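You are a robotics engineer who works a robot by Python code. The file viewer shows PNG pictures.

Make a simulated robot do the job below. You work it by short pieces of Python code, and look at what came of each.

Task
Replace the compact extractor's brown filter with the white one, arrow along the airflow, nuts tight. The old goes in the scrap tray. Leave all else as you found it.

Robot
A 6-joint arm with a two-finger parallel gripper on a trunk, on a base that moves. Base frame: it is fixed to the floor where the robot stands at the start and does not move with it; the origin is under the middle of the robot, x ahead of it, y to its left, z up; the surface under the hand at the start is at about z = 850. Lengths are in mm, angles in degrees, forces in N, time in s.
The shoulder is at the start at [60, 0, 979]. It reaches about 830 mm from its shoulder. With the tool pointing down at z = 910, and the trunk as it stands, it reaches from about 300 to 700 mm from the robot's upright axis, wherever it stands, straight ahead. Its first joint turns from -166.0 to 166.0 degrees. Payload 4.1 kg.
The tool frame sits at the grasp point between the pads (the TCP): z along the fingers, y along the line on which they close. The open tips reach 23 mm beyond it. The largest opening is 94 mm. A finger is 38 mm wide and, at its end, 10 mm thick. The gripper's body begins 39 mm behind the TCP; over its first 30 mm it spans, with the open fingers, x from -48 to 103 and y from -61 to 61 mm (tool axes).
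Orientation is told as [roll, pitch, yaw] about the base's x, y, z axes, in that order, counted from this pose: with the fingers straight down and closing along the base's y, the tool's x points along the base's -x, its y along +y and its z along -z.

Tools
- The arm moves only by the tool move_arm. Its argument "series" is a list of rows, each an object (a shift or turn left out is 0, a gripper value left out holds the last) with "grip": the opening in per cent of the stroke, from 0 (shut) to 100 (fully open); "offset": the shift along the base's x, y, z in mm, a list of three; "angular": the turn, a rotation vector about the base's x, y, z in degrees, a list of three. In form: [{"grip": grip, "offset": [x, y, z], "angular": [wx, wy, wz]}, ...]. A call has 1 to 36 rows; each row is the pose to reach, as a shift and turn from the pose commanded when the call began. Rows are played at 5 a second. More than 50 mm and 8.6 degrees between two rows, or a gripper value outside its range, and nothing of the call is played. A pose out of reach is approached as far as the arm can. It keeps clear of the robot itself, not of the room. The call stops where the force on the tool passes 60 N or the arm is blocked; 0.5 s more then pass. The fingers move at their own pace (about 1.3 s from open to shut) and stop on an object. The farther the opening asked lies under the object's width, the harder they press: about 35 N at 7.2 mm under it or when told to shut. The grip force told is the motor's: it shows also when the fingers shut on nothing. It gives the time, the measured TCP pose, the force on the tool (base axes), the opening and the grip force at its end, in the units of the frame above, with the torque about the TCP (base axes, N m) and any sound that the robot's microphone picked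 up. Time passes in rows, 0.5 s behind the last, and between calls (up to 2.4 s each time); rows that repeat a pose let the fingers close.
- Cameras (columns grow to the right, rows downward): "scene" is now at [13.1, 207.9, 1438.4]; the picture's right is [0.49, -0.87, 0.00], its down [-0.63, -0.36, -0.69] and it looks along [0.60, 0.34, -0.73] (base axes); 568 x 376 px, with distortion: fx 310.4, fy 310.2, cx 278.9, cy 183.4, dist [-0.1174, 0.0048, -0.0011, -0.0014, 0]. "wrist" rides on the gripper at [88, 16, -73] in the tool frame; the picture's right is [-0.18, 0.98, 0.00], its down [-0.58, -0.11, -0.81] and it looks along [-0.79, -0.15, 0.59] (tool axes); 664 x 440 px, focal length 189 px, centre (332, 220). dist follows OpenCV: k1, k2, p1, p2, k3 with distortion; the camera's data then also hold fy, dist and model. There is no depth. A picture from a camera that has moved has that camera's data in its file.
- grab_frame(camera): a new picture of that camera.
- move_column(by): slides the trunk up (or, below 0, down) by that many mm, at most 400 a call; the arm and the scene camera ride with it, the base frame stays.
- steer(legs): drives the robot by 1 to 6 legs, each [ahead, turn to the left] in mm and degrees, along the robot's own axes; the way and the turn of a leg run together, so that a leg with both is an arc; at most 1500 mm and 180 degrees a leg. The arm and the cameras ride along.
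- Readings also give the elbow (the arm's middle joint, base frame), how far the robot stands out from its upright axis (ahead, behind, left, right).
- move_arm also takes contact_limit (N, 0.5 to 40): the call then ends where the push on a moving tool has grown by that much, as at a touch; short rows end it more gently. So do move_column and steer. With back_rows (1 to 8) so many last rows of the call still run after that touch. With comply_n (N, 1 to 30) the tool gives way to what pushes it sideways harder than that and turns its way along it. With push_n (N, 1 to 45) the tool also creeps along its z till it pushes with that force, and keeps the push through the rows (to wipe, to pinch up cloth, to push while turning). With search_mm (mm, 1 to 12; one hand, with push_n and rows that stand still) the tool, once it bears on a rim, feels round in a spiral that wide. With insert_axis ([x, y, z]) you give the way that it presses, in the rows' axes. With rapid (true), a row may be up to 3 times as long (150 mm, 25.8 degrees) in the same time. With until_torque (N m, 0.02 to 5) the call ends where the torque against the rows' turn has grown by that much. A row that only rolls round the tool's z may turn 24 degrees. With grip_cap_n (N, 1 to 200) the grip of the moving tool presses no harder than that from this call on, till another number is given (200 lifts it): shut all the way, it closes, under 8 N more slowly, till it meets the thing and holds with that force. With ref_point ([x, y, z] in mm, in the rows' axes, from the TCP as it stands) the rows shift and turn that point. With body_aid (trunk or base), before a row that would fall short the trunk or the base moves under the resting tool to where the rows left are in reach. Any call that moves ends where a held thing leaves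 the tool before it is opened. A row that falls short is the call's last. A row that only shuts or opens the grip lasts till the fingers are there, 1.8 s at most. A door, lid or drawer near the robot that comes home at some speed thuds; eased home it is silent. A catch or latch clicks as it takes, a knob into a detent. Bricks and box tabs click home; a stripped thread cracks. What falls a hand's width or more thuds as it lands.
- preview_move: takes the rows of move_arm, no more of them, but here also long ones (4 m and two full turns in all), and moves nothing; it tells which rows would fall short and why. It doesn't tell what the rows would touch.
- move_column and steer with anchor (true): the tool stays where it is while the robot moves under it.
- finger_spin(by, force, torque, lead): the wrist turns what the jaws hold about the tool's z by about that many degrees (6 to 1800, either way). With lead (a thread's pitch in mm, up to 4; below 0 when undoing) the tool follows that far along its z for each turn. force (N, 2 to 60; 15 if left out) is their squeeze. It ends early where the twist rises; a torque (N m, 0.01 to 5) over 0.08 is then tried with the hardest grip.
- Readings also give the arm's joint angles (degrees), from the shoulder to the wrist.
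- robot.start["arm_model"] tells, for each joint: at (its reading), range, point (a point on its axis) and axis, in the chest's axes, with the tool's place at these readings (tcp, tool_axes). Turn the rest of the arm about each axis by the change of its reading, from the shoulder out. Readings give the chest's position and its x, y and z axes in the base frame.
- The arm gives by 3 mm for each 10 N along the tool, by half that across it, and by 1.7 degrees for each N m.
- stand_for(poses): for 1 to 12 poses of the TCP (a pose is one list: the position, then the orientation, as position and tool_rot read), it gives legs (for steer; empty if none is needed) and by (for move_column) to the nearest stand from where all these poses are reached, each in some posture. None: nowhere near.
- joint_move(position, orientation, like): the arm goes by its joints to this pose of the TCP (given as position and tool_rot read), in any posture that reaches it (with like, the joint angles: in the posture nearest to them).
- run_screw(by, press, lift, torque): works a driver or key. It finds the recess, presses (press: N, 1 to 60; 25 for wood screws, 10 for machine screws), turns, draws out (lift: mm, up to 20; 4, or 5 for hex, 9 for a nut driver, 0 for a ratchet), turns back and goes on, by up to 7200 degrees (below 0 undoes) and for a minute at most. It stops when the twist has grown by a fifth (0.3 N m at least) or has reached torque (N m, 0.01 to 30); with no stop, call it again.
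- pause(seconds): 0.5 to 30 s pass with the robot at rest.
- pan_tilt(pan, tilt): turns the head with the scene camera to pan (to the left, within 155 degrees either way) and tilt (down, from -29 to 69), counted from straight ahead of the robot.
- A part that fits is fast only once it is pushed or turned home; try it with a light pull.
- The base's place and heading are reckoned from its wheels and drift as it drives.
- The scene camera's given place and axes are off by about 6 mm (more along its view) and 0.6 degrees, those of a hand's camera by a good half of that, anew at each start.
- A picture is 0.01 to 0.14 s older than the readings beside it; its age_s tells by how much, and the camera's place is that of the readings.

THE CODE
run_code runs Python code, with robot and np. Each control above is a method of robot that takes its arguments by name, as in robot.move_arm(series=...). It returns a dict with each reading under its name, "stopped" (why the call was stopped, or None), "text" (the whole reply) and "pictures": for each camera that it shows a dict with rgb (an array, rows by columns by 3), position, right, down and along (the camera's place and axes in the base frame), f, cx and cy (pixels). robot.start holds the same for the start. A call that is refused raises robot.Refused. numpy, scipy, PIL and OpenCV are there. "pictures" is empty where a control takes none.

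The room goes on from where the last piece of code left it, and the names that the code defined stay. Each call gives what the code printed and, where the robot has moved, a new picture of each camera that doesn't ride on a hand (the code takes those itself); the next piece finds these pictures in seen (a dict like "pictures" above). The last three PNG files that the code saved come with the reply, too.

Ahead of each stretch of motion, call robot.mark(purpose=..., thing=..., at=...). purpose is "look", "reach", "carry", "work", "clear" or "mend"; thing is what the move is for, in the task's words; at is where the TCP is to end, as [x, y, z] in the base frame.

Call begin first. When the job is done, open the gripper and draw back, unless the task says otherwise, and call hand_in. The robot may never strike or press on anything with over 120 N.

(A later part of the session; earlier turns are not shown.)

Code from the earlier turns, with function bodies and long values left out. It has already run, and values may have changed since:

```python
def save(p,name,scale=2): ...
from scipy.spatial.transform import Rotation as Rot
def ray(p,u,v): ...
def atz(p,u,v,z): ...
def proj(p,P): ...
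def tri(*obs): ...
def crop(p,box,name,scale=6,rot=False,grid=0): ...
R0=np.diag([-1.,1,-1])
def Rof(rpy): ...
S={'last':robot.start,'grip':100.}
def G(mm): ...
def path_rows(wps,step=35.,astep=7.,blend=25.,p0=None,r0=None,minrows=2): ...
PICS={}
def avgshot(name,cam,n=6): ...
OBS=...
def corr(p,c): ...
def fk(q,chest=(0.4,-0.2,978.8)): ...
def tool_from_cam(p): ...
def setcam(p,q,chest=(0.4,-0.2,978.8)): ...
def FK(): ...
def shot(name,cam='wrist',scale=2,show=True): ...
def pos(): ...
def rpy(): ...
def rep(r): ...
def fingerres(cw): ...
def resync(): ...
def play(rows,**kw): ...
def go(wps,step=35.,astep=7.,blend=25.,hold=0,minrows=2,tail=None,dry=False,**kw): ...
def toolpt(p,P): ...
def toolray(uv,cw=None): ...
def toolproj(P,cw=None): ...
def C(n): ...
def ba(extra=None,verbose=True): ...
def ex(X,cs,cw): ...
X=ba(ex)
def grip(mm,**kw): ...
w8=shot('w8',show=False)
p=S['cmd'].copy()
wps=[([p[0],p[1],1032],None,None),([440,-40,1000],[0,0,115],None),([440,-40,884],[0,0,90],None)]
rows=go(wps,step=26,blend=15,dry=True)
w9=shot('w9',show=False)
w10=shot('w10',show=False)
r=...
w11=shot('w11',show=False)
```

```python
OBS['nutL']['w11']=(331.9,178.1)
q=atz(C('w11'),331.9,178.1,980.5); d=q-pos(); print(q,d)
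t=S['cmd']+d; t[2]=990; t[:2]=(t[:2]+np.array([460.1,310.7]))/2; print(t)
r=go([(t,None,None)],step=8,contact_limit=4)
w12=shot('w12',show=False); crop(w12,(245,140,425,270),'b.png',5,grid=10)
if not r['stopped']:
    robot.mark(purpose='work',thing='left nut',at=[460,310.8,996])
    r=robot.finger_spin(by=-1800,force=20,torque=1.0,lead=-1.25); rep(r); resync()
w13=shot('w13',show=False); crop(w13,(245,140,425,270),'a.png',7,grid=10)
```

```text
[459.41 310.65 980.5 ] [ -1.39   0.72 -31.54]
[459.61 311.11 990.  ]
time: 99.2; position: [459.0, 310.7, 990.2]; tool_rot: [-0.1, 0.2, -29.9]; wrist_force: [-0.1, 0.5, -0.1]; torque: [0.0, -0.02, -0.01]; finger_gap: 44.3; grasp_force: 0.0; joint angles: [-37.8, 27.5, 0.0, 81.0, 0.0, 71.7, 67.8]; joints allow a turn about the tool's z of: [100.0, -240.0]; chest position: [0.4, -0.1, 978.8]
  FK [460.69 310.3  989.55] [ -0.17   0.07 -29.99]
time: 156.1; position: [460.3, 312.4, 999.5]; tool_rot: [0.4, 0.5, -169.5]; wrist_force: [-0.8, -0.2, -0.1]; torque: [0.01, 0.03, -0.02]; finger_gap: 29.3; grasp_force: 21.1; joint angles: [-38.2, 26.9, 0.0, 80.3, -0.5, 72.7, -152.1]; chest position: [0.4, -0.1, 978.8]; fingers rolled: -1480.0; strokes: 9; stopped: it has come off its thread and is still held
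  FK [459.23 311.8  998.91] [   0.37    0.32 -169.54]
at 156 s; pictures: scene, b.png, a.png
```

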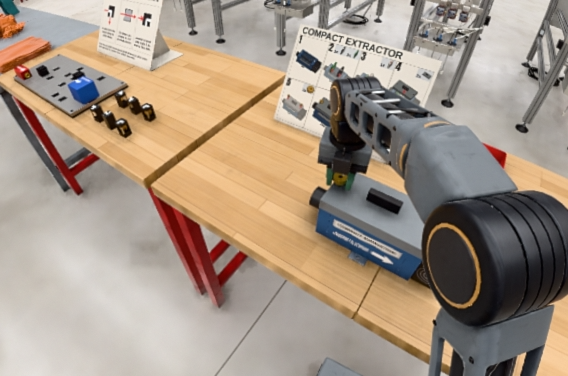

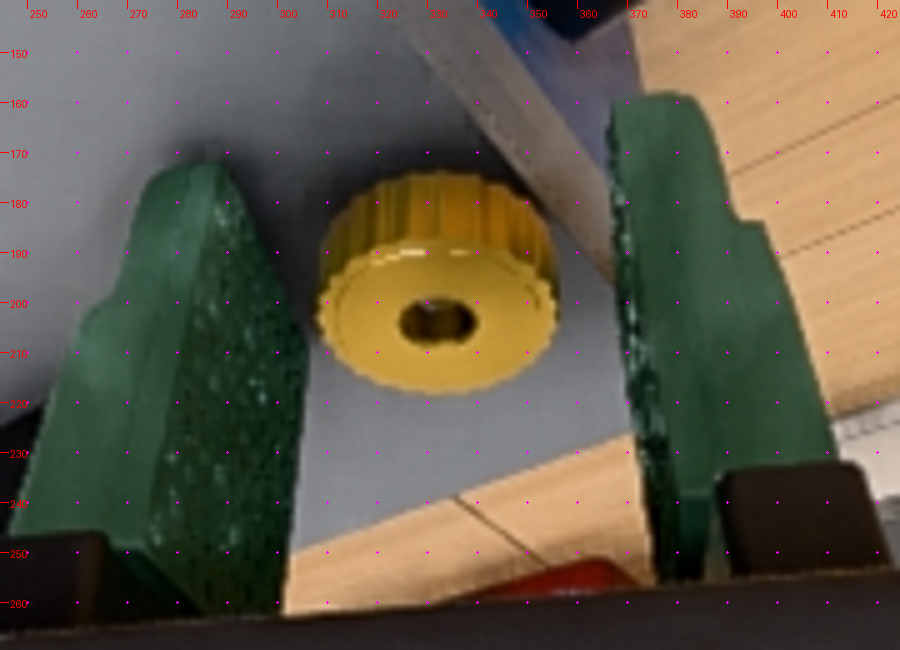

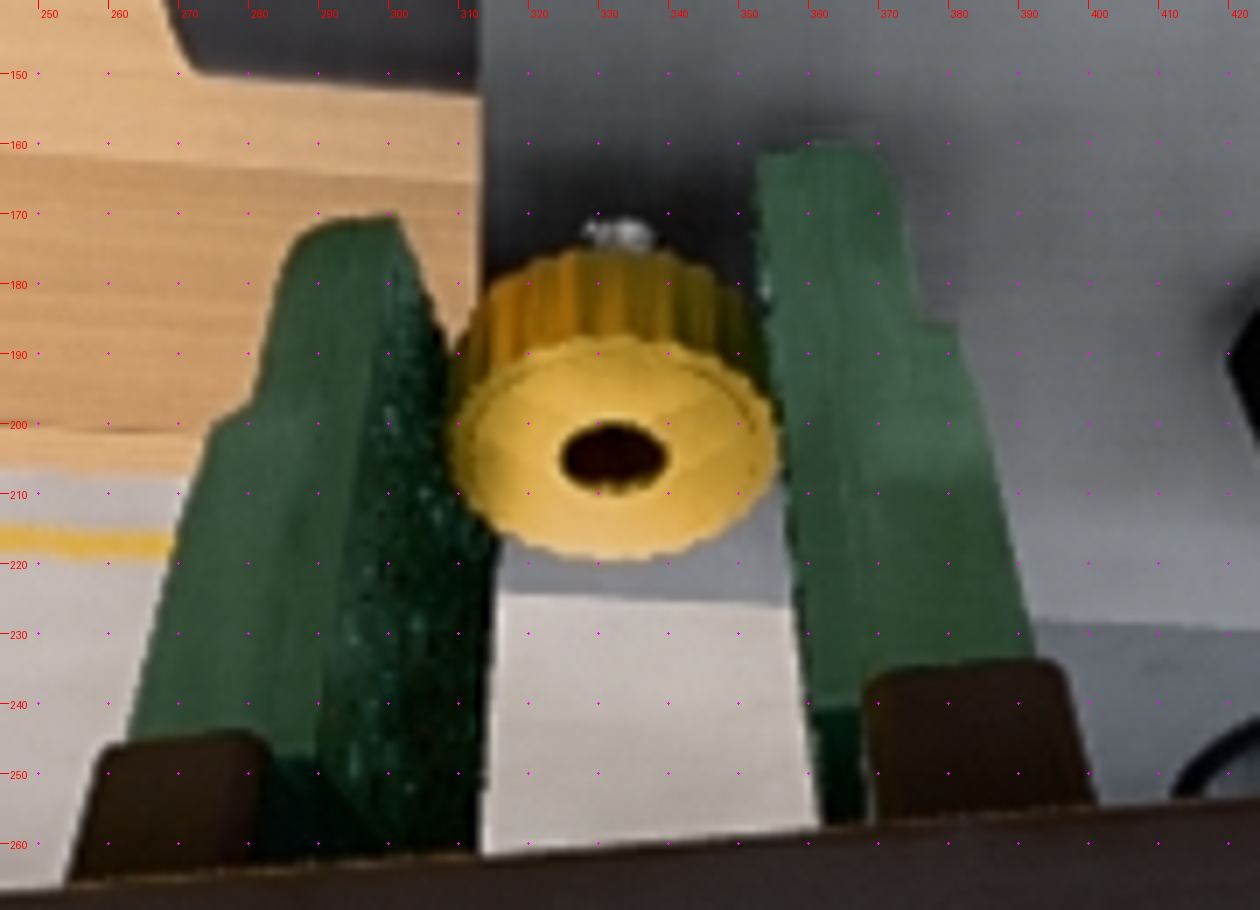

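```python
STUDL_off=S['cmd'].copy()
robot.mark(purpose='carry',thing='left nut',at=[430,465,874])
p=S['cmd'].copy()
rows=go([([p[0],p[1],1032],None,None),([430,465,1005],[0,0,175],None),([430,465,883],[0,0,165],None)],step=26,blend=15,dry=True)
print(robot.preview_move(series=rows)['text'])
r=play(rows)
if not r['stopped']: r=go([([430,465,871],None,None)],step=2.5,contact_limit=3)
NUTL=S['cmd'].copy()
if r['stopped'] and pos()[2]<877:
    robot.mark(purpose='clear',thing='left nut',at=[430,465,930]); r=grip(44)
w14=shot('w14',show=False); crop(w14,(245,140,425,270),'a.png',7,grid=10)
LC=np.mean([X[k] for k in('lidFR','lidFL','lidBL','lidBR')],0); ax=(X['lidFL']+X['lidBL']-X['lidFR']-X['lidBR'])/2
print(LC,np.degrees(np.arctan2(ax[1],ax[0])),np.linalg.norm(ax))
```

```text
every row is in reach
time: 159.2; position: [428.9, 464.3, 885.0]; tool_rot: [0.1, 0.1, 164.9]; wrist_force: [-0.3, -0.2, -0.8]; torque: [0.01, 0.01, -0.01]; finger_gap: 29.3; grasp_force: 20.7; joint angles: [-51.5, 51.4, 0.0, 59.3, -0.1, 69.4, -113.4]; joints allow a turn about the tool's z of: [280.0, -50.0]; chest position: [0.4, -0.0, 978.8]
  FK [430.49 464.77 883.19] [  0.11   0.05 164.94]
time: 161.3; position: [429.0, 466.1, 875.1]; tool_rot: [0.1, 0.1, 165.0]; wrist_force: [0.5, 0.4, 0.9]; torque: [-0.02, -0.04, 0.03]; finger_gap: 29.3; grasp_force: 20.4; joint angles: [-51.6, 52.1, 0.0, 59.7, -0.1, 68.3, -113.3]; joints allow a turn about the tool's z of: [280.0, -60.0]; chest position: [0.4, -0.2, 978.7]; stopped in row 7: the force on the tool changed by as much as was asked; the commanded pose now lies on the row's line, as far along as the tool got
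  FK [429.88 465.46 873.54] [  0.11   0.05 164.94]
time: 162.3; position: [429.3, 465.7, 874.9]; tool_rot: [0.1, 0.1, 165.0]; wrist_force: [0.1, 0.5, 0.0]; mean force: [0.18, -0.02, 0.2]; torque: [0.02, 0.01, 0.01]; finger_gap: 44.2; grasp_force: 0.0; joint angles: [-51.6, 52.1, 0.0, 59.7, -0.1, 68.3, -113.3]; joints allow a turn about the tool's z of: [280.0, -60.0]; chest position: [0.4, -0.1, 978.8]
  FK [429.88 465.56 873.64] [  0.11   0.05 164.94]
[451.23 212.21 964.63] 85.00342157918665 225.69737089885223
at 162 s; pictures: scene, a.png
```

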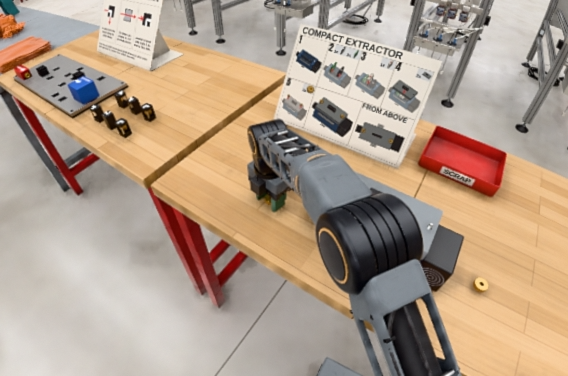

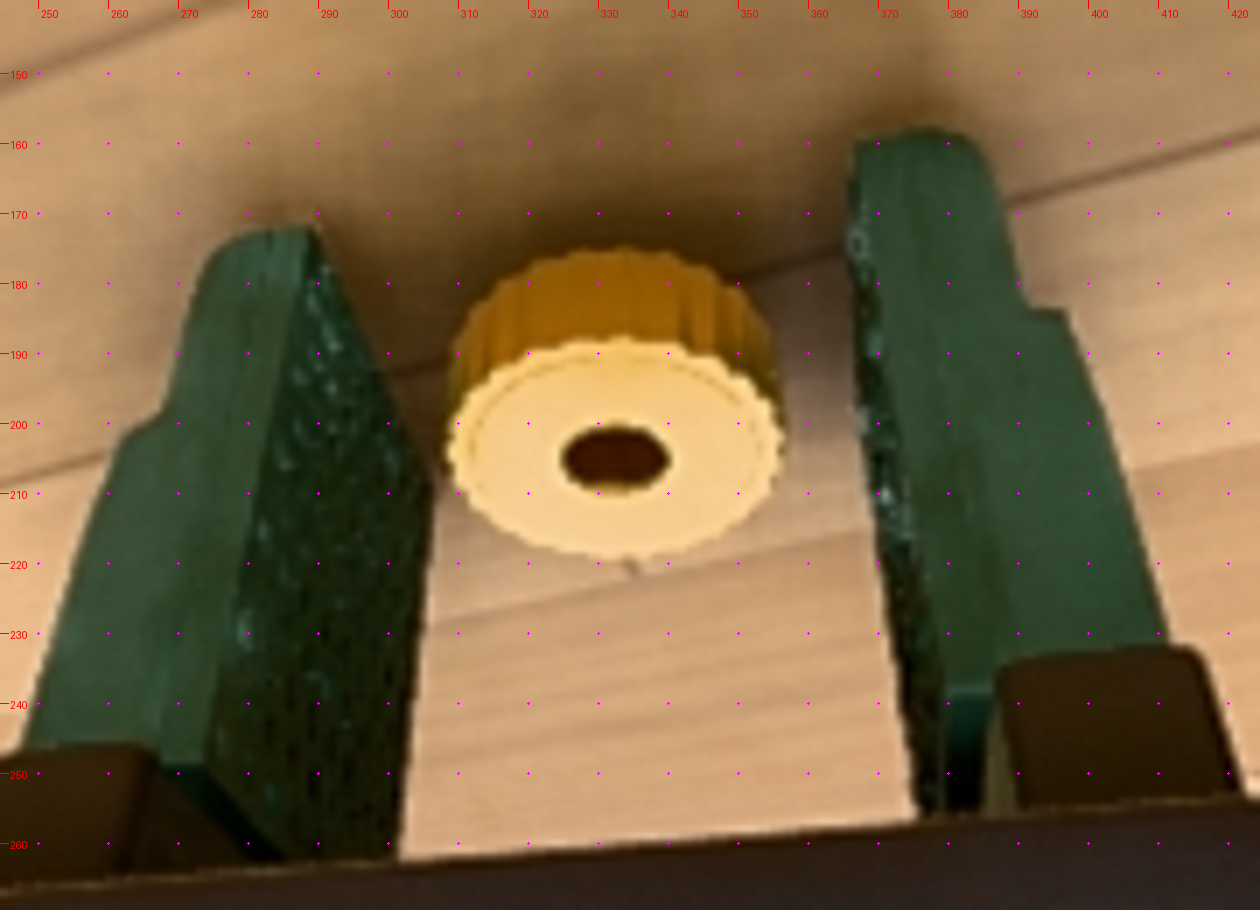

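```python
robot.mark(purpose='reach',thing='lid handle',at=[451.2,212.3,991])
r=go([([430,465.5,925],None,None),([432,445,1045],[0,0,140],None),([451.2,212.3,1048],[0,0,85],G(36)),([451.2,212.3,1018],[0,0,85],None)],step=32,astep=7.5,blend=22)
w15=shot('w15')
r=go([([451.2,212.3,991],None,None)],step=8,contact_limit=4)
w16=shot('w16')
```

```text
time: 166.0; position: [449.8, 212.8, 1017.0]; tool_rot: [-0.5, 0.1, 85.1]; wrist_force: [-0.1, -0.1, 0.8]; torque: [0.0, -0.03, -0.01]; finger_gap: 36.4; grasp_force: 0.1; joint angles: [-28.6, 14.6, 0.0, 94.8, -0.3, 70.3, -56.4]; joints allow a turn about the tool's z of: [220.0, -110.0]; chest position: [0.3, -0.3, 978.8]
  FK [ 450.94  211.58 1017.14] [-0.41  0.06 85.11]
time: 167.6; position: [450.3, 212.2, 990.9]; tool_rot: [-0.4, 0.1, 85.2]; wrist_force: [0.2, -0.3, 0.6]; torque: [-0.02, -0.01, -0.02]; finger_gap: 36.4; grasp_force: 0.0; joint angles: [-28.6, 15.9, 0.0, 97.6, -0.3, 66.2, -56.4]; joints allow a turn about the tool's z of: [220.0, -110.0]; chest position: [0.5, -0.1, 978.8]
  FK [451.31 211.91 991.11] [-0.41  0.05 85.13]
at 168 s; pictures: scene, w15.png, w16.png
```

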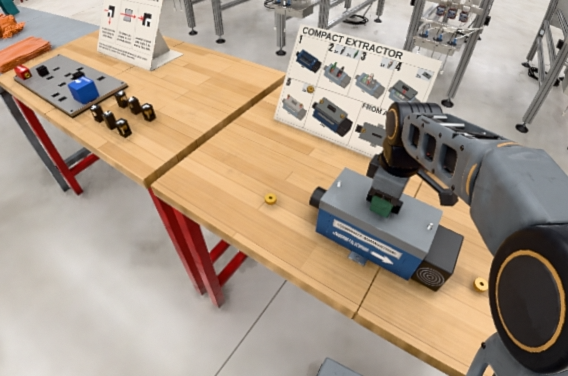

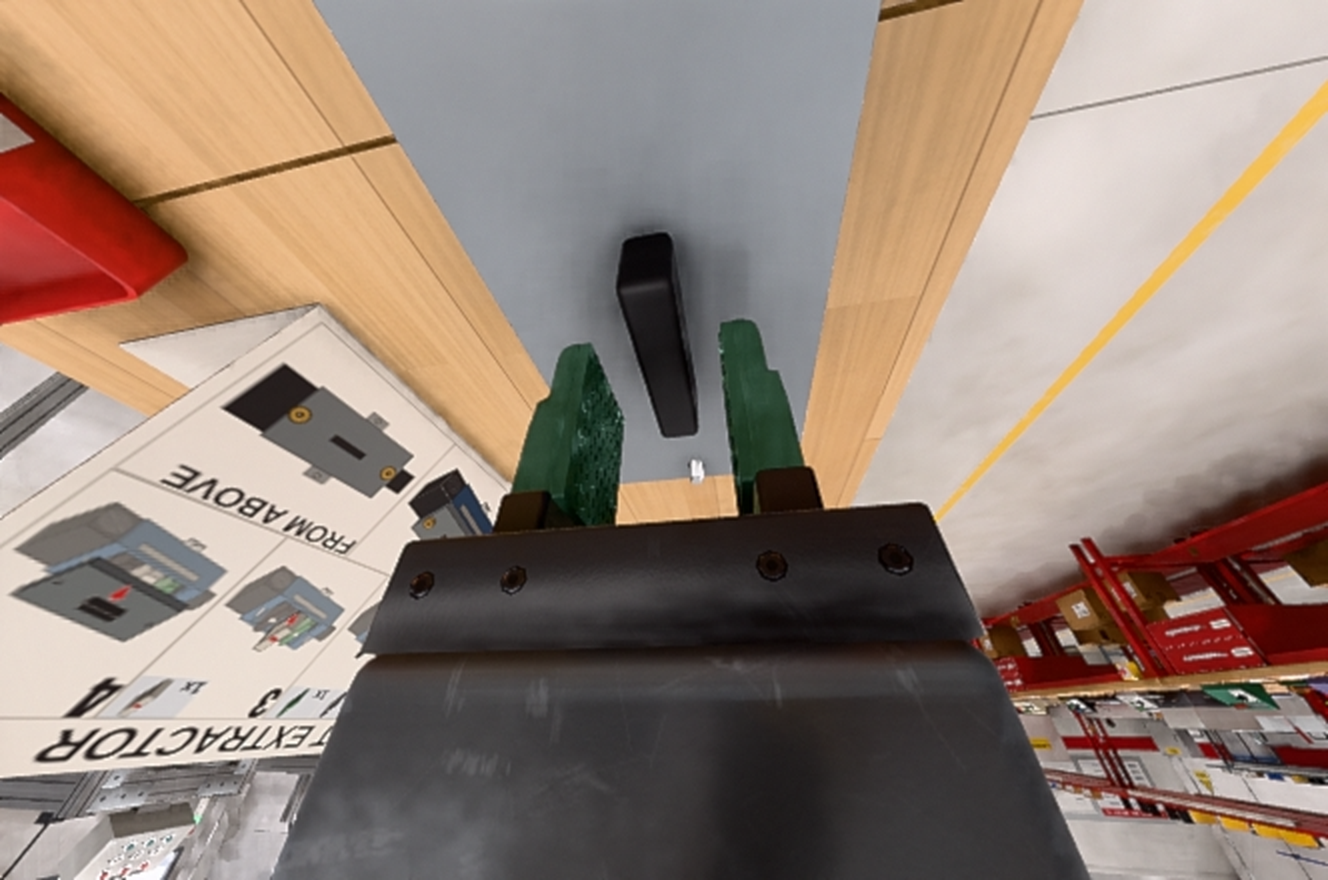

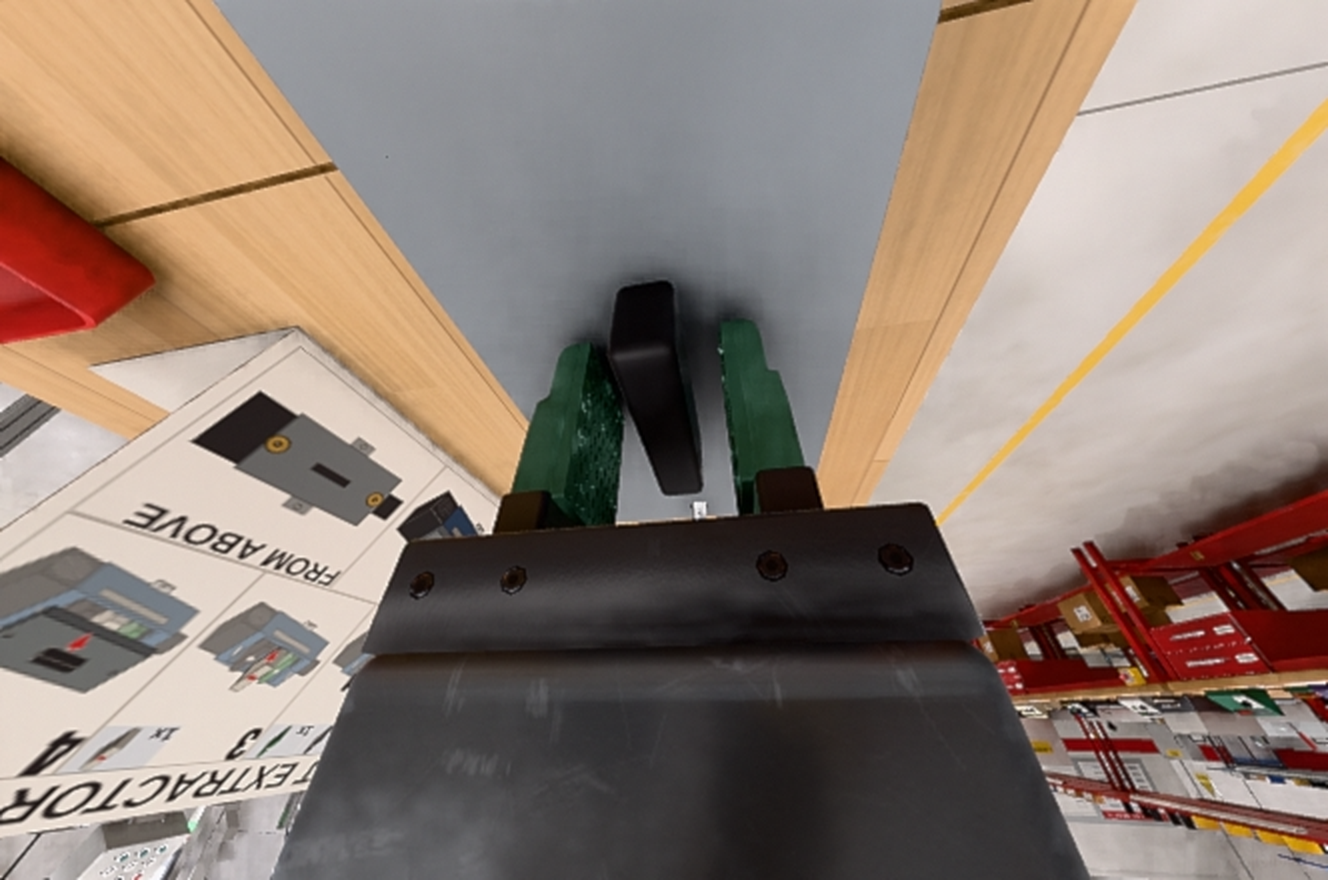

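```python
print('card corner',atz(C('w15'),159,151.5,850),atz(C('w16'),148.5,163,850),atz(C('w15'),250,238,850),'tray',atz(C('w15'),93.5,127.5,850))
s16=shot('s16','scene',show=False)
r=grip(0,grip_cap_n=200)
LID0=(S['cmd'].copy(),S['cmdR'].copy(),FK())
w17=shot('w17',show=False)
robot.mark(purpose='carry',thing='lid',at=[615,200,903])
r=go([(S['cmd']+[0,0,45],None,None)],step=5,contact_limit=15)
w18=shot('w18'); s18=shot('s18','scene',show=False); crop(s18,(290,140,480,310),'a.png',6,grid=10)
```

```text
card corner [707.73 214.04 850.  ] [707.67 214.41 850.  ] [727.85 455.91 850.  ] tray [754.69 165.42 850.  ]
time: 168.9; position: [450.9, 212.8, 992.0]; tool_rot: [-0.3, 0.2, 85.0]; wrist_force: [-0.3, -0.8, 0.1]; mean force: [0.28, 0.14, 0.24]; torque: [0.0, 0.02, 0.01]; finger_gap: 15.8; grasp_force: 34.8; joint angles: [-28.6, 15.9, 0.0, 97.7, -0.2, 66.3, -56.4]; joints allow a turn about the tool's z of: [220.0, -110.0]; chest position: [0.4, -0.2, 978.8]
  FK [450.38 211.68 990.54] [-0.19  0.09 85.09]
time: 171.6; position: [452.1, 210.8, 1037.5]; tool_rot: [-0.3, 0.2, 85.0]; wrist_force: [-0.6, 0.3, -3.2]; torque: [0.0, 0.01, -0.01]; finger_gap: 15.8; grasp_force: 35.0; joint angles: [-28.5, 14.0, 0.0, 92.2, -0.3, 73.7, -56.6]; joints allow a turn about the tool's z of: [220.0, -110.0]; chest position: [0.5, -0.1, 978.8]
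  FK [ 451.63  211.15 1036.84] [-0.25  0.17 85.19]
at 172 s; pictures: scene, w18.png, a.png
```

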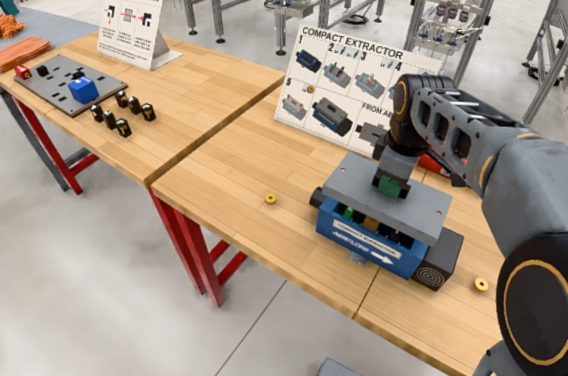

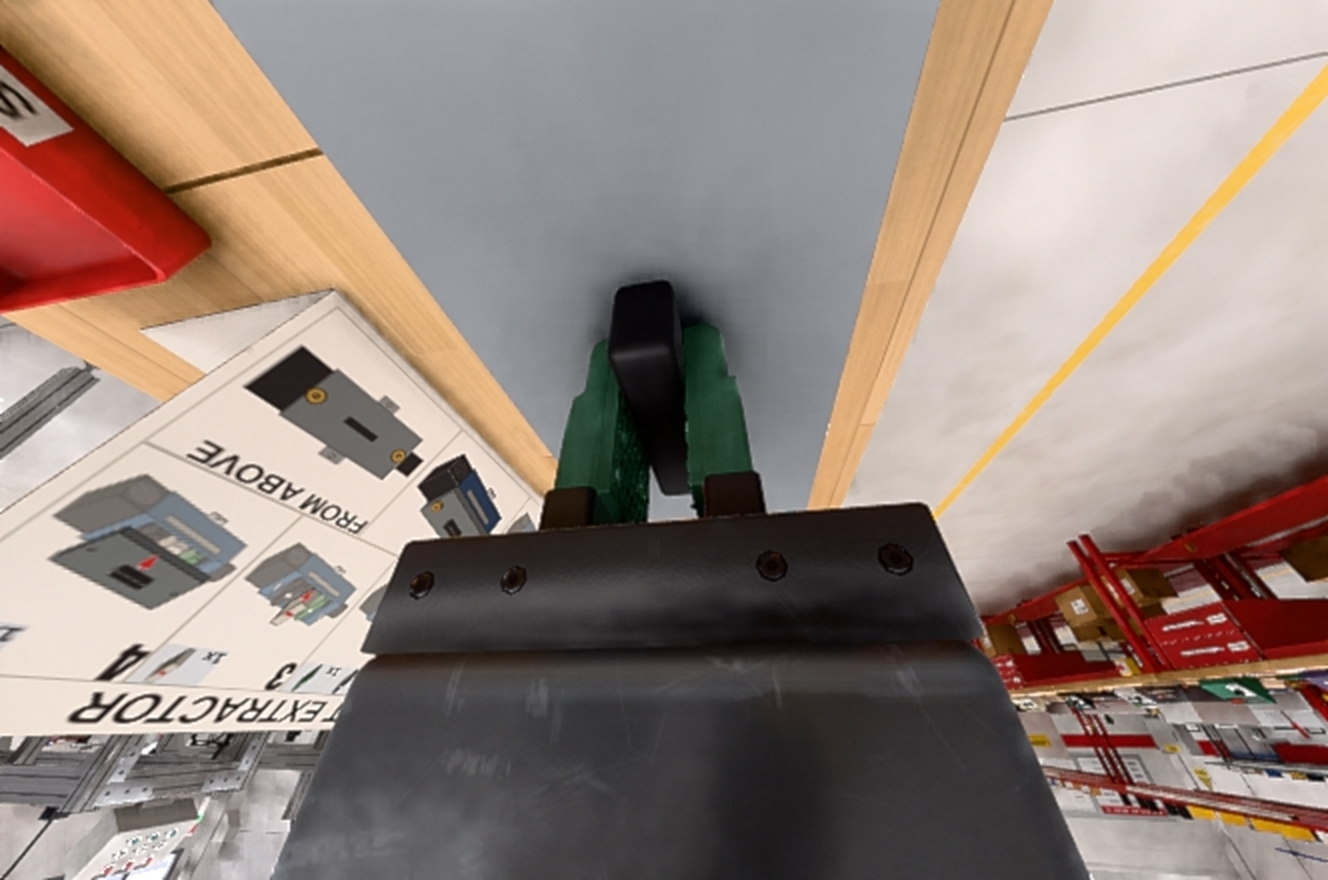

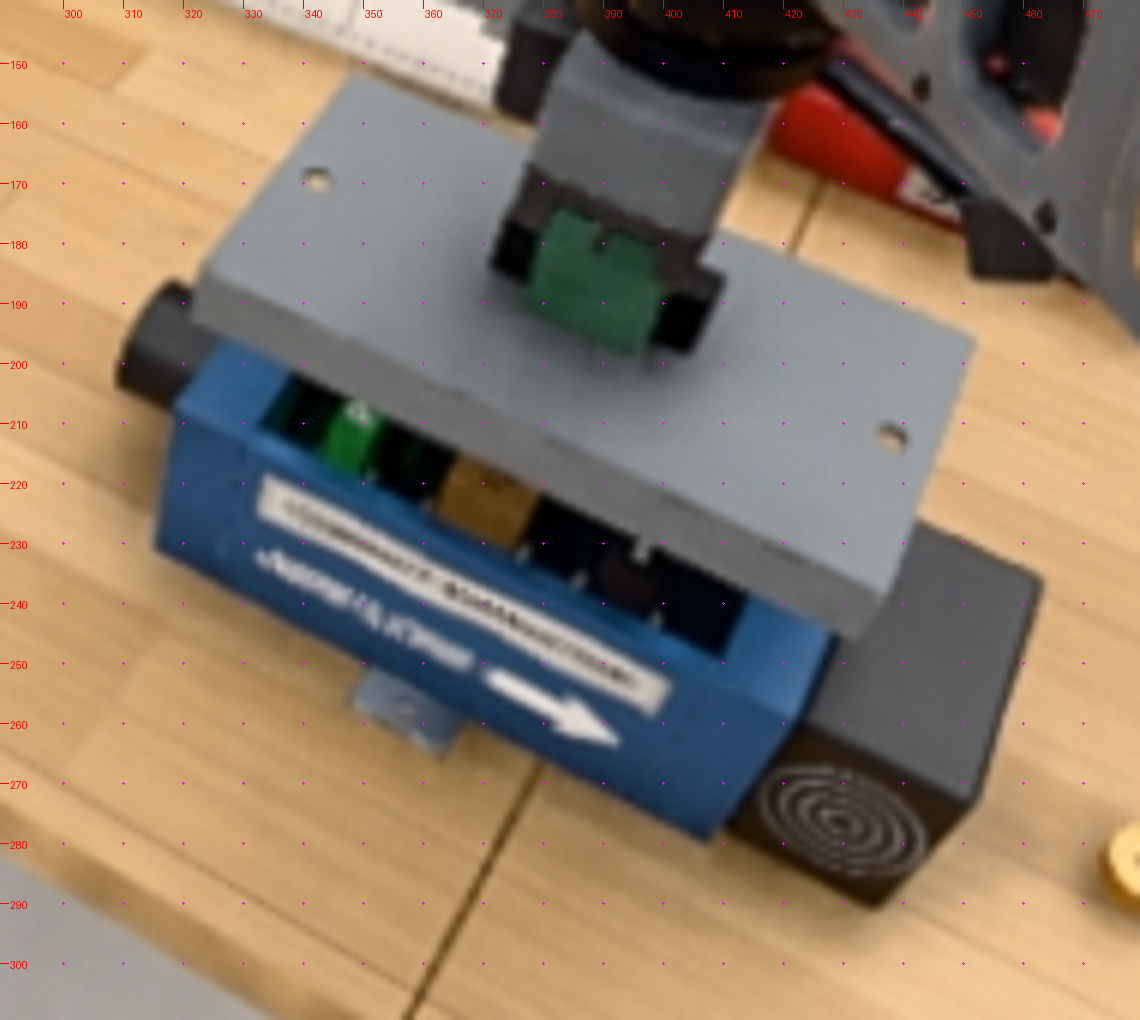

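```python
p=S['cmd'].copy()
rows=go([([p[0],p[1],1058],None,None),([615,185,1052],None,None),([615,185,914],None,None)],step=26,blend=15,dry=True)
print(robot.preview_move(series=rows)['text'])
r=play(rows)
if not r['stopped']: r=go([([615,185,894],None,None)],step=2.5,contact_limit=5)
LID1=(S['cmd'].copy(),S['cmdR'].copy())
w19=shot('w19'); s19=shot('s19','scene',show=False); crop(s19,(290,140,480,310),'a.png',7,grid=10)
```

```text
every row is in reach
time: 175.1; position: [615.3, 184.1, 914.2]; tool_rot: [-0.3, 0.3, 85.0]; wrist_force: [0.5, 0.8, -4.8]; torque: [0.03, -0.05, -0.01]; finger_gap: 15.8; grasp_force: 35.3; joint angles: [-18.4, 47.0, 0.0, 62.0, -0.2, 70.9, -66.6]; joints allow a turn about the tool's z of: [240.0, -100.0]; chest position: [0.6, -0.1, 978.8]
  FK [614.58 183.49 912.89] [-0.18  0.12 85.07]
time: 177.2; position: [614.2, 185.0, 902.1]; tool_rot: [-0.3, 0.3, 85.0]; wrist_force: [0.8, 0.6, -3.5]; torque: [0.03, 0.04, -0.04]; finger_gap: 15.8; grasp_force: 34.5; joint angles: [-18.5, 47.9, 0.0, 62.5, -0.2, 69.5, -66.5]; joints allow a turn about the tool's z of: [240.0, -100.0]; chest position: [0.7, -0.1, 978.7]; stopped in row 8: the force on the tool changed by as much as was asked; the commanded pose now lies on the row's line, as far along as the tool got
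  FK [615.27 184.77 900.74] [-0.18  0.12 85.08]
at 177 s; pictures: scene, w19.png, a.png
```

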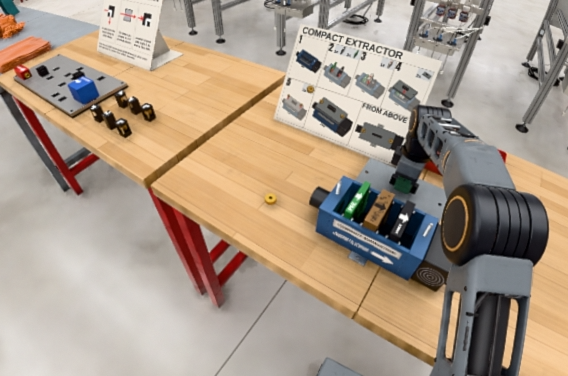

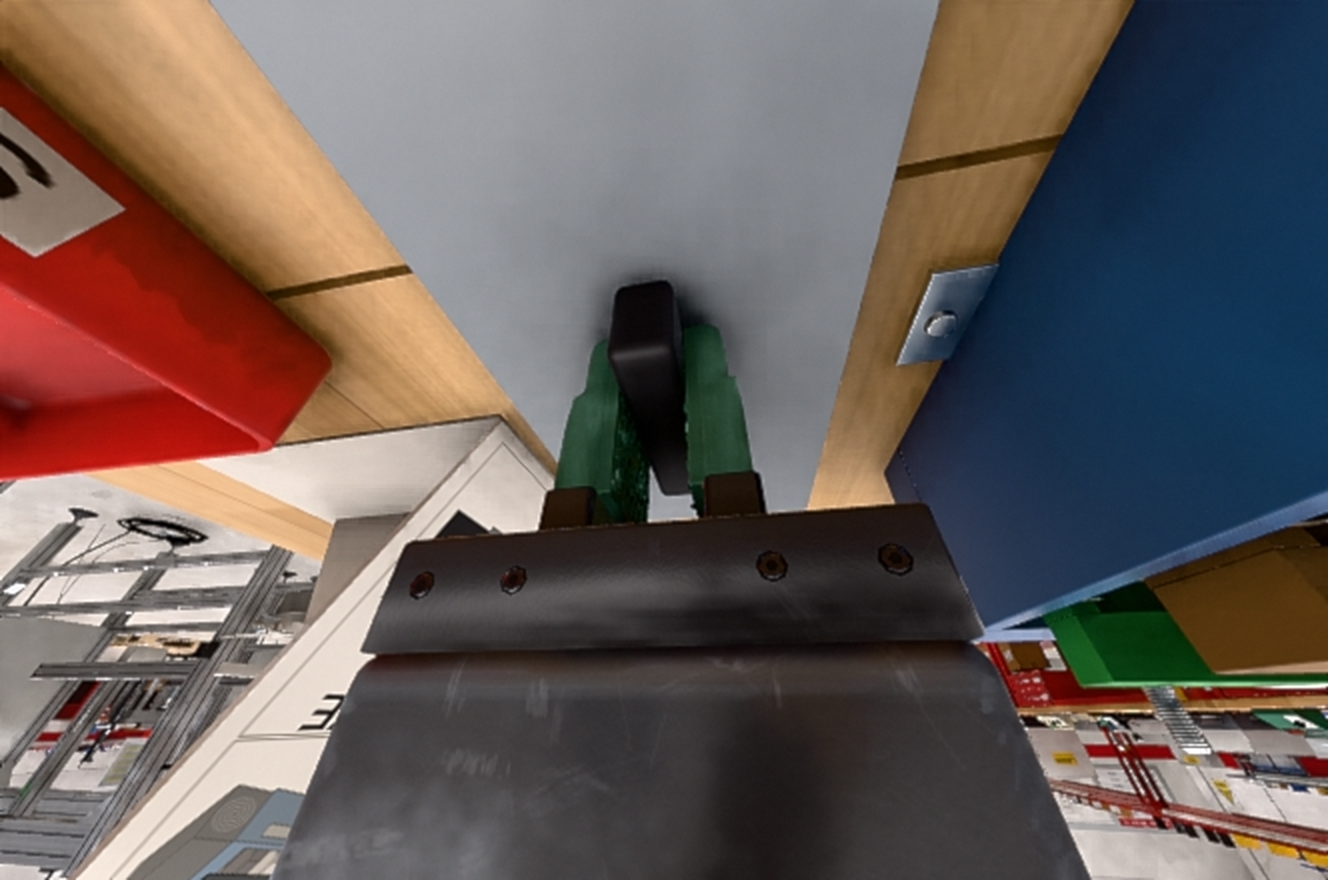

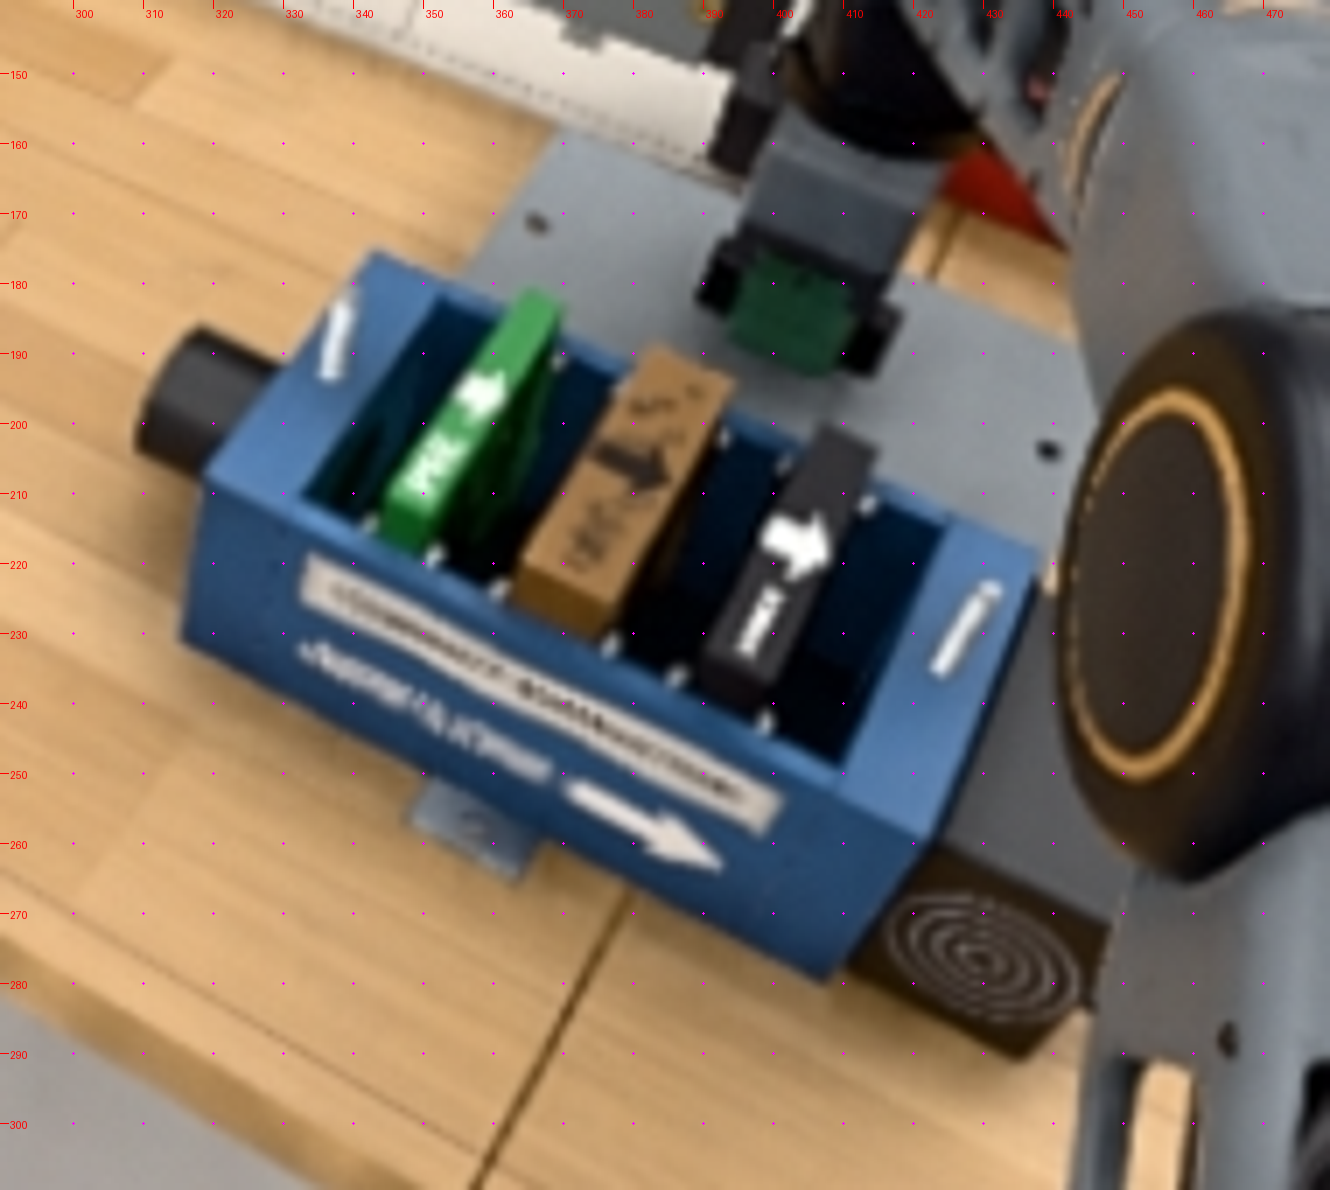

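```python
EX=np.array([np.cos(np.radians(-5)),np.sin(np.radians(-5)),0]); EY=np.array([-EX[1],EX[0],0]); O=np.array([451.2,212.3,0])
def E(P): P=np.array(P)-O; return np.array([P@EX,P@EY,P[2]])
def W(a,b,z): return O+a*EX+b*EY+[0,0,z]
c=C('s19')
for z in(952,955,958):
    print(z,'brown',[E(atz(c,u,v,z))[:2] for u,v in[(382.5,188),(394.7,193.7),(376.5,226),(363.5,219.7)]])
z=956
print('green',[E(atz(c,u,v,z))[:2] for u,v in[(365,180.5),(370.3,183),(350,213.5),(344,210.7)]])
print('black',[E(atz(c,u,v,z))[:2] for u,v in[(407,200),(415.3,203.7),(399,236.5),(390,232)]])
print('rim',[E(atz(c,u,v,939))[:2] for u,v in[(318.5,207.3),(422,259.5),(437.5,217.7),(343,175),(332.3,210),(409.3,249),(425,214.5),(352.7,181.7)]])
crop(PICS['s5'],(405,115,520,205),'a.png',10,grid=10)
print(tri((C('w19'),135,225.5),(C('w18'),82,141)), tri((C('w19'),166,181),(C('w18'),105.5,120)))
```

```text
952 brown [array([57.99, 18.1 ]), array([ 57.4 , -10.52]), array([-44.69,  -9.69]), array([-44.91,  18.27])]
955 brown [array([54.98, 17.72]), array([ 54.39, -10.74]), array([-47.08,  -9.91]), array([-47.31,  17.88])]
958 brown [array([51.96, 17.33]), array([ 51.37, -10.95]), array([-49.48, -10.13]), array([-49.7 ,  17.49])]
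green [array([53.02, 58.69]), array([52.65, 45.83]), array([-49.12,  46.9 ]), array([-49.48,  60.14])]
black [array([ 51.36, -39.32]), array([ 51.54, -57.73]), array([-46.61, -56.29]), array([-46.45, -37.7 ])]
rim [array([-57.97, 112.51]), array([ -58.2 , -112.59]), array([  58.12, -111.08]), array([ 57.26, 112.13]), array([-48.06,  85.05]), array([-49.37, -83.91]), array([ 51.3, -85.3]), array([50.53, 84.26])]
(array([757.08, 169.22, 892.03]), [0.13, 0.13]) (array([750.42, 165.15, 851.96]), [0.01, 0.01])
at 177 s; pictures: a.png
```

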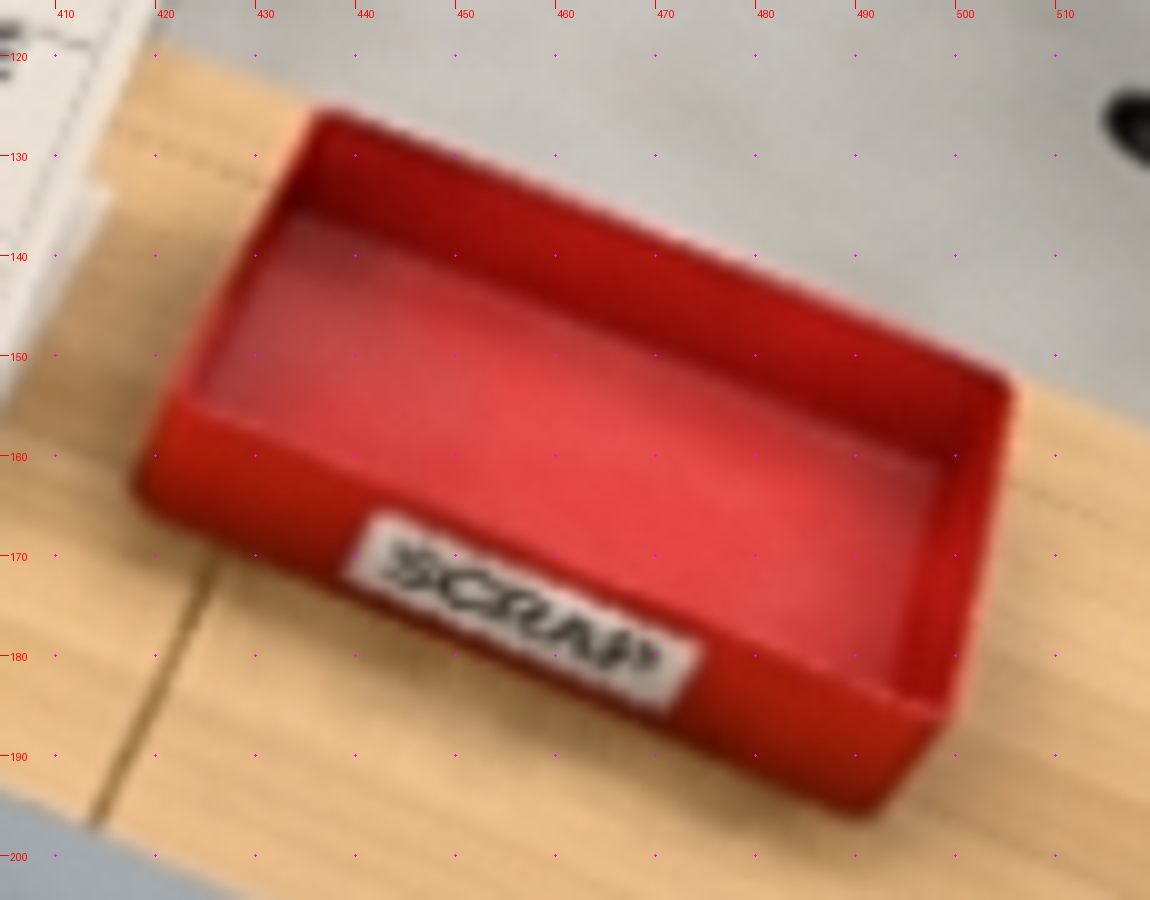

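```python
c=C('s5')
T=[atz(c,u,v,894) for u,v in[(421.5,153.5),(499.5,186.5),(506.5,152.5),(436,124.5)]]
print(T,[E(t) for t in T],np.mean(T,0))
def prev(P,e):
    w=(Rof(e)*Rof(S['cmdR']).inv()).as_rotvec(degrees=True)
    return robot.preview_move(series=[{'offset':list(map(float,np.array(P)-S['cmd'])),'angular':list(map(float,w))}])['text']
TC=np.mean(T,0)
for pit in(0,-20,-25,-30,-35):
    for P in([TC[0]-10,TC[1],955],[TC[0]-10,TC[1],1015]):
        print(pit,P,prev(P,[0,pit,-5]))
print(robot.stand_for(poses=[[TC[0],TC[1],955,0,0,-5],[TC[0],TC[1],1020,0,0,-5],[451,212,958,0,0,-5],[575,-365,955,0,0,-30],[440,-40,874,0,0,90]]))
```

```text
[array([750.76, 166.49, 894.  ]), array([729.52, -49.88, 894.  ]), array([893.9, -67.2, 894. ]), array([916.2 , 151.68, 894.  ])] [array([302.41, -19.53, 894.  ]), array([ 300.11, -236.93,  894.  ]), array([ 465.37, -239.85,  894.  ]), array([468.51, -19.86, 894.  ])] [822.59  50.27 894.  ]
0 [np.float64(812.5928923276952), np.float64(50.2723005306095), 955] would fall short: row 1 (row 1: the arm is stretched; short by 153.0 mm and 56.0 degrees; no clear posture reaches the last pose from here; it does with the base 200.0 mm ahead and 0.0 to the left; with body_aid the robot looks for a place from which the rows are in reach)
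0 [np.float64(812.5928923276952), np.float64(50.2723005306095), 1015] would fall short: row 1 (row 1: the arm is stretched; short by 172.0 mm and 58.0 degrees; no clear posture reaches the last pose from here; it does with the base 200.0 mm ahead and 0.0 to the left; with body_aid the robot looks for a place from which the rows are in reach)
-20 [np.float64(812.5928923276952), np.float64(50.2723005306095), 955] would fall short: row 1 (row 1: the arm is stretched; short by 100.0 mm and 37.0 degrees; no clear posture reaches the last pose from here; it does with the base 100.0 mm ahead and 0.0 to the left and the trunk moved by 150.0; with body_aid the robot looks for a place from which the rows are in reach)
-20 [np.float64(812.5928923276952), np.float64(50.2723005306095), 1015] would fall short: row 1 (row 1: the arm is stretched; short by 122.0 mm and 41.0 degrees; no clear posture reaches the last pose from here; it does with the base 100.0 mm ahead and 0.0 to the left and the trunk moved by 150.0; with body_aid the robot looks for a place from which the rows are in reach)
-25 [np.float64(812.5928923276952), np.float64(50.2723005306095), 955] would fall short: row 1 (row 1: the arm is stretched; short by 76.0 mm and 28.0 degrees; no clear posture reaches the last pose from here; it does with the base 100.0 mm ahead and 0.0 to the left; with body_aid the robot looks for a place from which the rows are in reach)
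-25 [np.float64(812.5928923276952), np.float64(50.2723005306095), 1015] would fall short: row 1 (row 1: the arm is stretched; short by 102.0 mm and 36.0 degrees; no clear posture reaches the last pose from here; it does with the base 100.0 mm ahead and 0.0 to the left and the trunk moved by 150.0; with body_aid the robot looks for a place from which the rows are in reach)
-30 [np.float64(812.5928923276952), np.float64(50.2723005306095), 955] would fall short: row 1 (row 1: the arm is stretched; short by 50.0 mm and 19.0 degrees; no clear posture reaches the last pose from here; it does with the base 100.0 mm ahead and 0.0 to the left; it does with the tool turned by [-3.0, -30.0, 0.0] degrees about the base axes; with body_aid the robot looks for a place from which the rows are in reach)
-30 [np.float64(812.5928923276952), np.float64(50.2723005306095), 1015] would fall short: row 1 (row 1: the arm is stretched; short by 78.0 mm and 28.0 degrees; no clear posture reaches the last pose from here; it does with the base 100.0 mm ahead and 0.0 to the left; with body_aid the robot looks for a place from which the rows are in reach)
-35 [np.float64(812.5928923276952), np.float64(50.2723005306095), 955] would fall short: row 1 (row 1: the arm is stretched; short by 22.0 mm and 8.0 degrees; the last pose is in reach with the trunk moved by 100.0 mm; with body_aid the robot looks for a place from which the rows are in reach)
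-35 [np.float64(812.5928923276952), np.float64(50.2723005306095), 1015] would fall short: row 1 (row 1: the arm is stretched; short by 49.0 mm and 17.0 degrees; the last pose is in reach with the trunk moved by 150.0 mm; with body_aid the robot looks for a place from which the rows are in reach)
{'stopped': None, 'text': 'legs: None\nby: None', 'legs': None, 'by': None, 'pictures': {}}
at 177 s; pictures: scene
```

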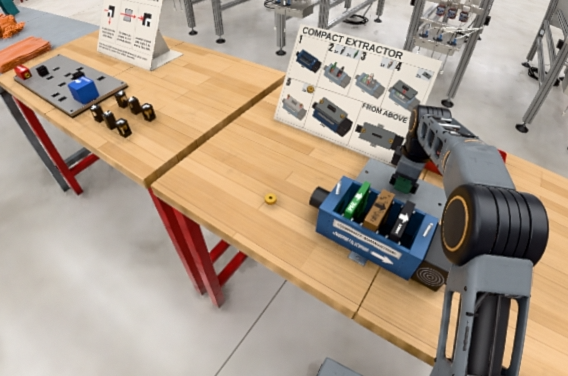

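```python
robot.mark(purpose='clear',thing='lid',at=[615,185,1031])
r=grip(40)
w20=shot('w20',show=False)
r=robot.move_column(by=130); rep(r)
S['cmd']=S['cmd']+[0,0,r['chest position'][2]-978.8]
for P,e in((W(354,-140,950),[0,-35,-5]),(W(354,-140,1030),[0,-35,-5]),([574.6,-368.9,950],[0,0,-31]),([574.6,-368.9,1000],[0,0,-31]),(W(-18,3.6,951),[0,-35,-5]),(W(-18,3.6,1080),[0,-35,-5])):
    print(np.round(P),e,prev(P,e))
rows=go([(W(10,0,1035),[0,-30,5],None),(W(-18,3.6,1003),[0,-35,-5],None)],dry=True)
print(robot.preview_move(series=rows)['text'])
```

```text
time: 178.2; position: [614.2, 185.2, 902.1]; tool_rot: [-0.3, 0.3, 85.0]; wrist_force: [0.5, -0.4, -0.5]; mean force: [-0.12, -0.13, -1.22]; torque: [-0.02, 0.01, -0.01]; finger_gap: 39.9; grasp_force: 0.0; joint angles: [-18.6, 48.0, 0.0, 62.3, -0.2, 69.5, -66.5]; joints allow a turn about the tool's z of: [240.0, -100.0]; chest position: [0.4, -0.2, 978.8]
  FK [615.37 185.88 900.97] [-0.27  0.08 85.18]
time: 180.4; position: [614.0, 184.9, 1030.5]; tool_rot: [-0.3, 0.3, 85.0]; wrist_force: [0.5, -0.1, -0.1]; torque: [-0.01, 0.03, 0.0]; finger_gap: 39.9; grasp_force: 0.0; joint angles: [-18.5, 48.1, 0.0, 62.3, -0.3, 69.5, -66.5]; chest position: [-0.5, 0.5, 1109.3]
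  FK [ 614.76  185.3  1030.45] [-0.21  0.21 85.11]
[792.  42. 950.] [0, -35, -5] every row is in reach
[ 792.   42. 1030.] [0, -35, -5] every row is in reach
[ 575. -369.  950.] [0, 0, -31] every row is in reach
[ 575. -369. 1000.] [0, 0, -31] every row is in reach
[434. 217. 951.] [0, -35, -5] every row is in reach
[ 434.  217. 1080.] [0, -35, -5] every row is in reach
every row is in reach
at 180 s; pictures: scene
```

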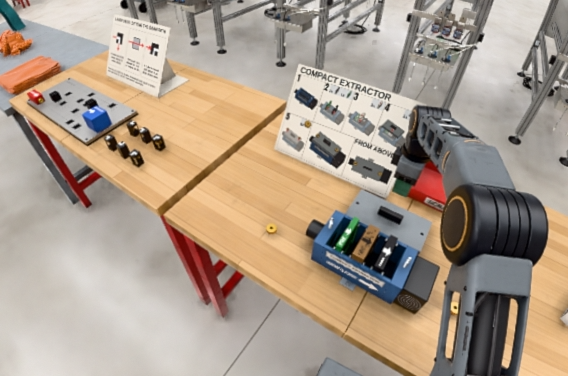

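```python
print(S['last']['chest axes'],S['last']['robot x, y, heading'])
s21=shot('s21','scene',show=False); crop(s21,(295,185,445,320),'b.png',8,grid=10)
HP=np.array([[x,y,z] for x in np.linspace(-48,103,9) for y in(-61,-30,0,30,61) for z in(-39,-69,-100)]+[[x,y,z] for x in(-19,19) for y in(-35,-20,20,35) for z in(23,0)],float)
def poses(rows):
    for x in rows:
        yield S['cmd']+x['offset'],(Rot.from_rotvec(x['angular'],degrees=True)*Rof(S['cmdR'])).as_matrix()@R0
def low_over(rows,pts=HP,box=(-65,65,-180,150)):
    out=[]
    for P,R in poses(rows):
        Q=np.array([E(q) for q in P+pts@R.T]); m=(Q[:,0]>box[0])&(Q[:,0]<box[1])&(Q[:,1]>box[2])&(Q[:,1]<box[3])
        out.append(round(Q[m,2].min()) if m.any() else None)
    return out
rows=go([(W(-10,2,1035),[0,-22,-2],G(42)),(W(-18,3.6,1000),[0,-35,-5],None)],dry=True)
print(low_over(rows))
robot.mark(purpose='reach',thing='brown filter',at=[float(a) for a in W(-18,3.6,951)])
if min(z for z in low_over(rows)[:-3] if z)>984:
    r=play(rows); w22=shot('w22')
```

```text
[[1.0, 0.0, 0.0], [0.0, 1.0, -0.0001], [0.0, 0.0001, 1.0]] [-1.0, 3.2, 0.1]
[None, None, 1062, 1059, 1055, 1005, 1004, 1004, 1004, 1004, 1005, 1005, 1006, 1003, 991, 977, 970]
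time: 184.1; position: [432.9, 218.5, 1000.2]; tool_rot: [-0.1, -35.0, -4.8]; wrist_force: [0.2, -0.7, 0.5]; torque: [0.02, 0.01, 0.02]; finger_gap: 42.7; grasp_force: 0.1; joint angles: [-39.9, 17.1, 0.0, 126.9, -69.4, 25.6, 106.5]; joints allow a turn about the tool's z of: [60.0, -280.0]; chest position: [-0.6, 0.5, 1109.4]
  FK [ 431.98  218.52 1001.04] [  0.01 -35.02  -4.9 ]
at 184 s; pictures: scene, b.png, w22.png
```

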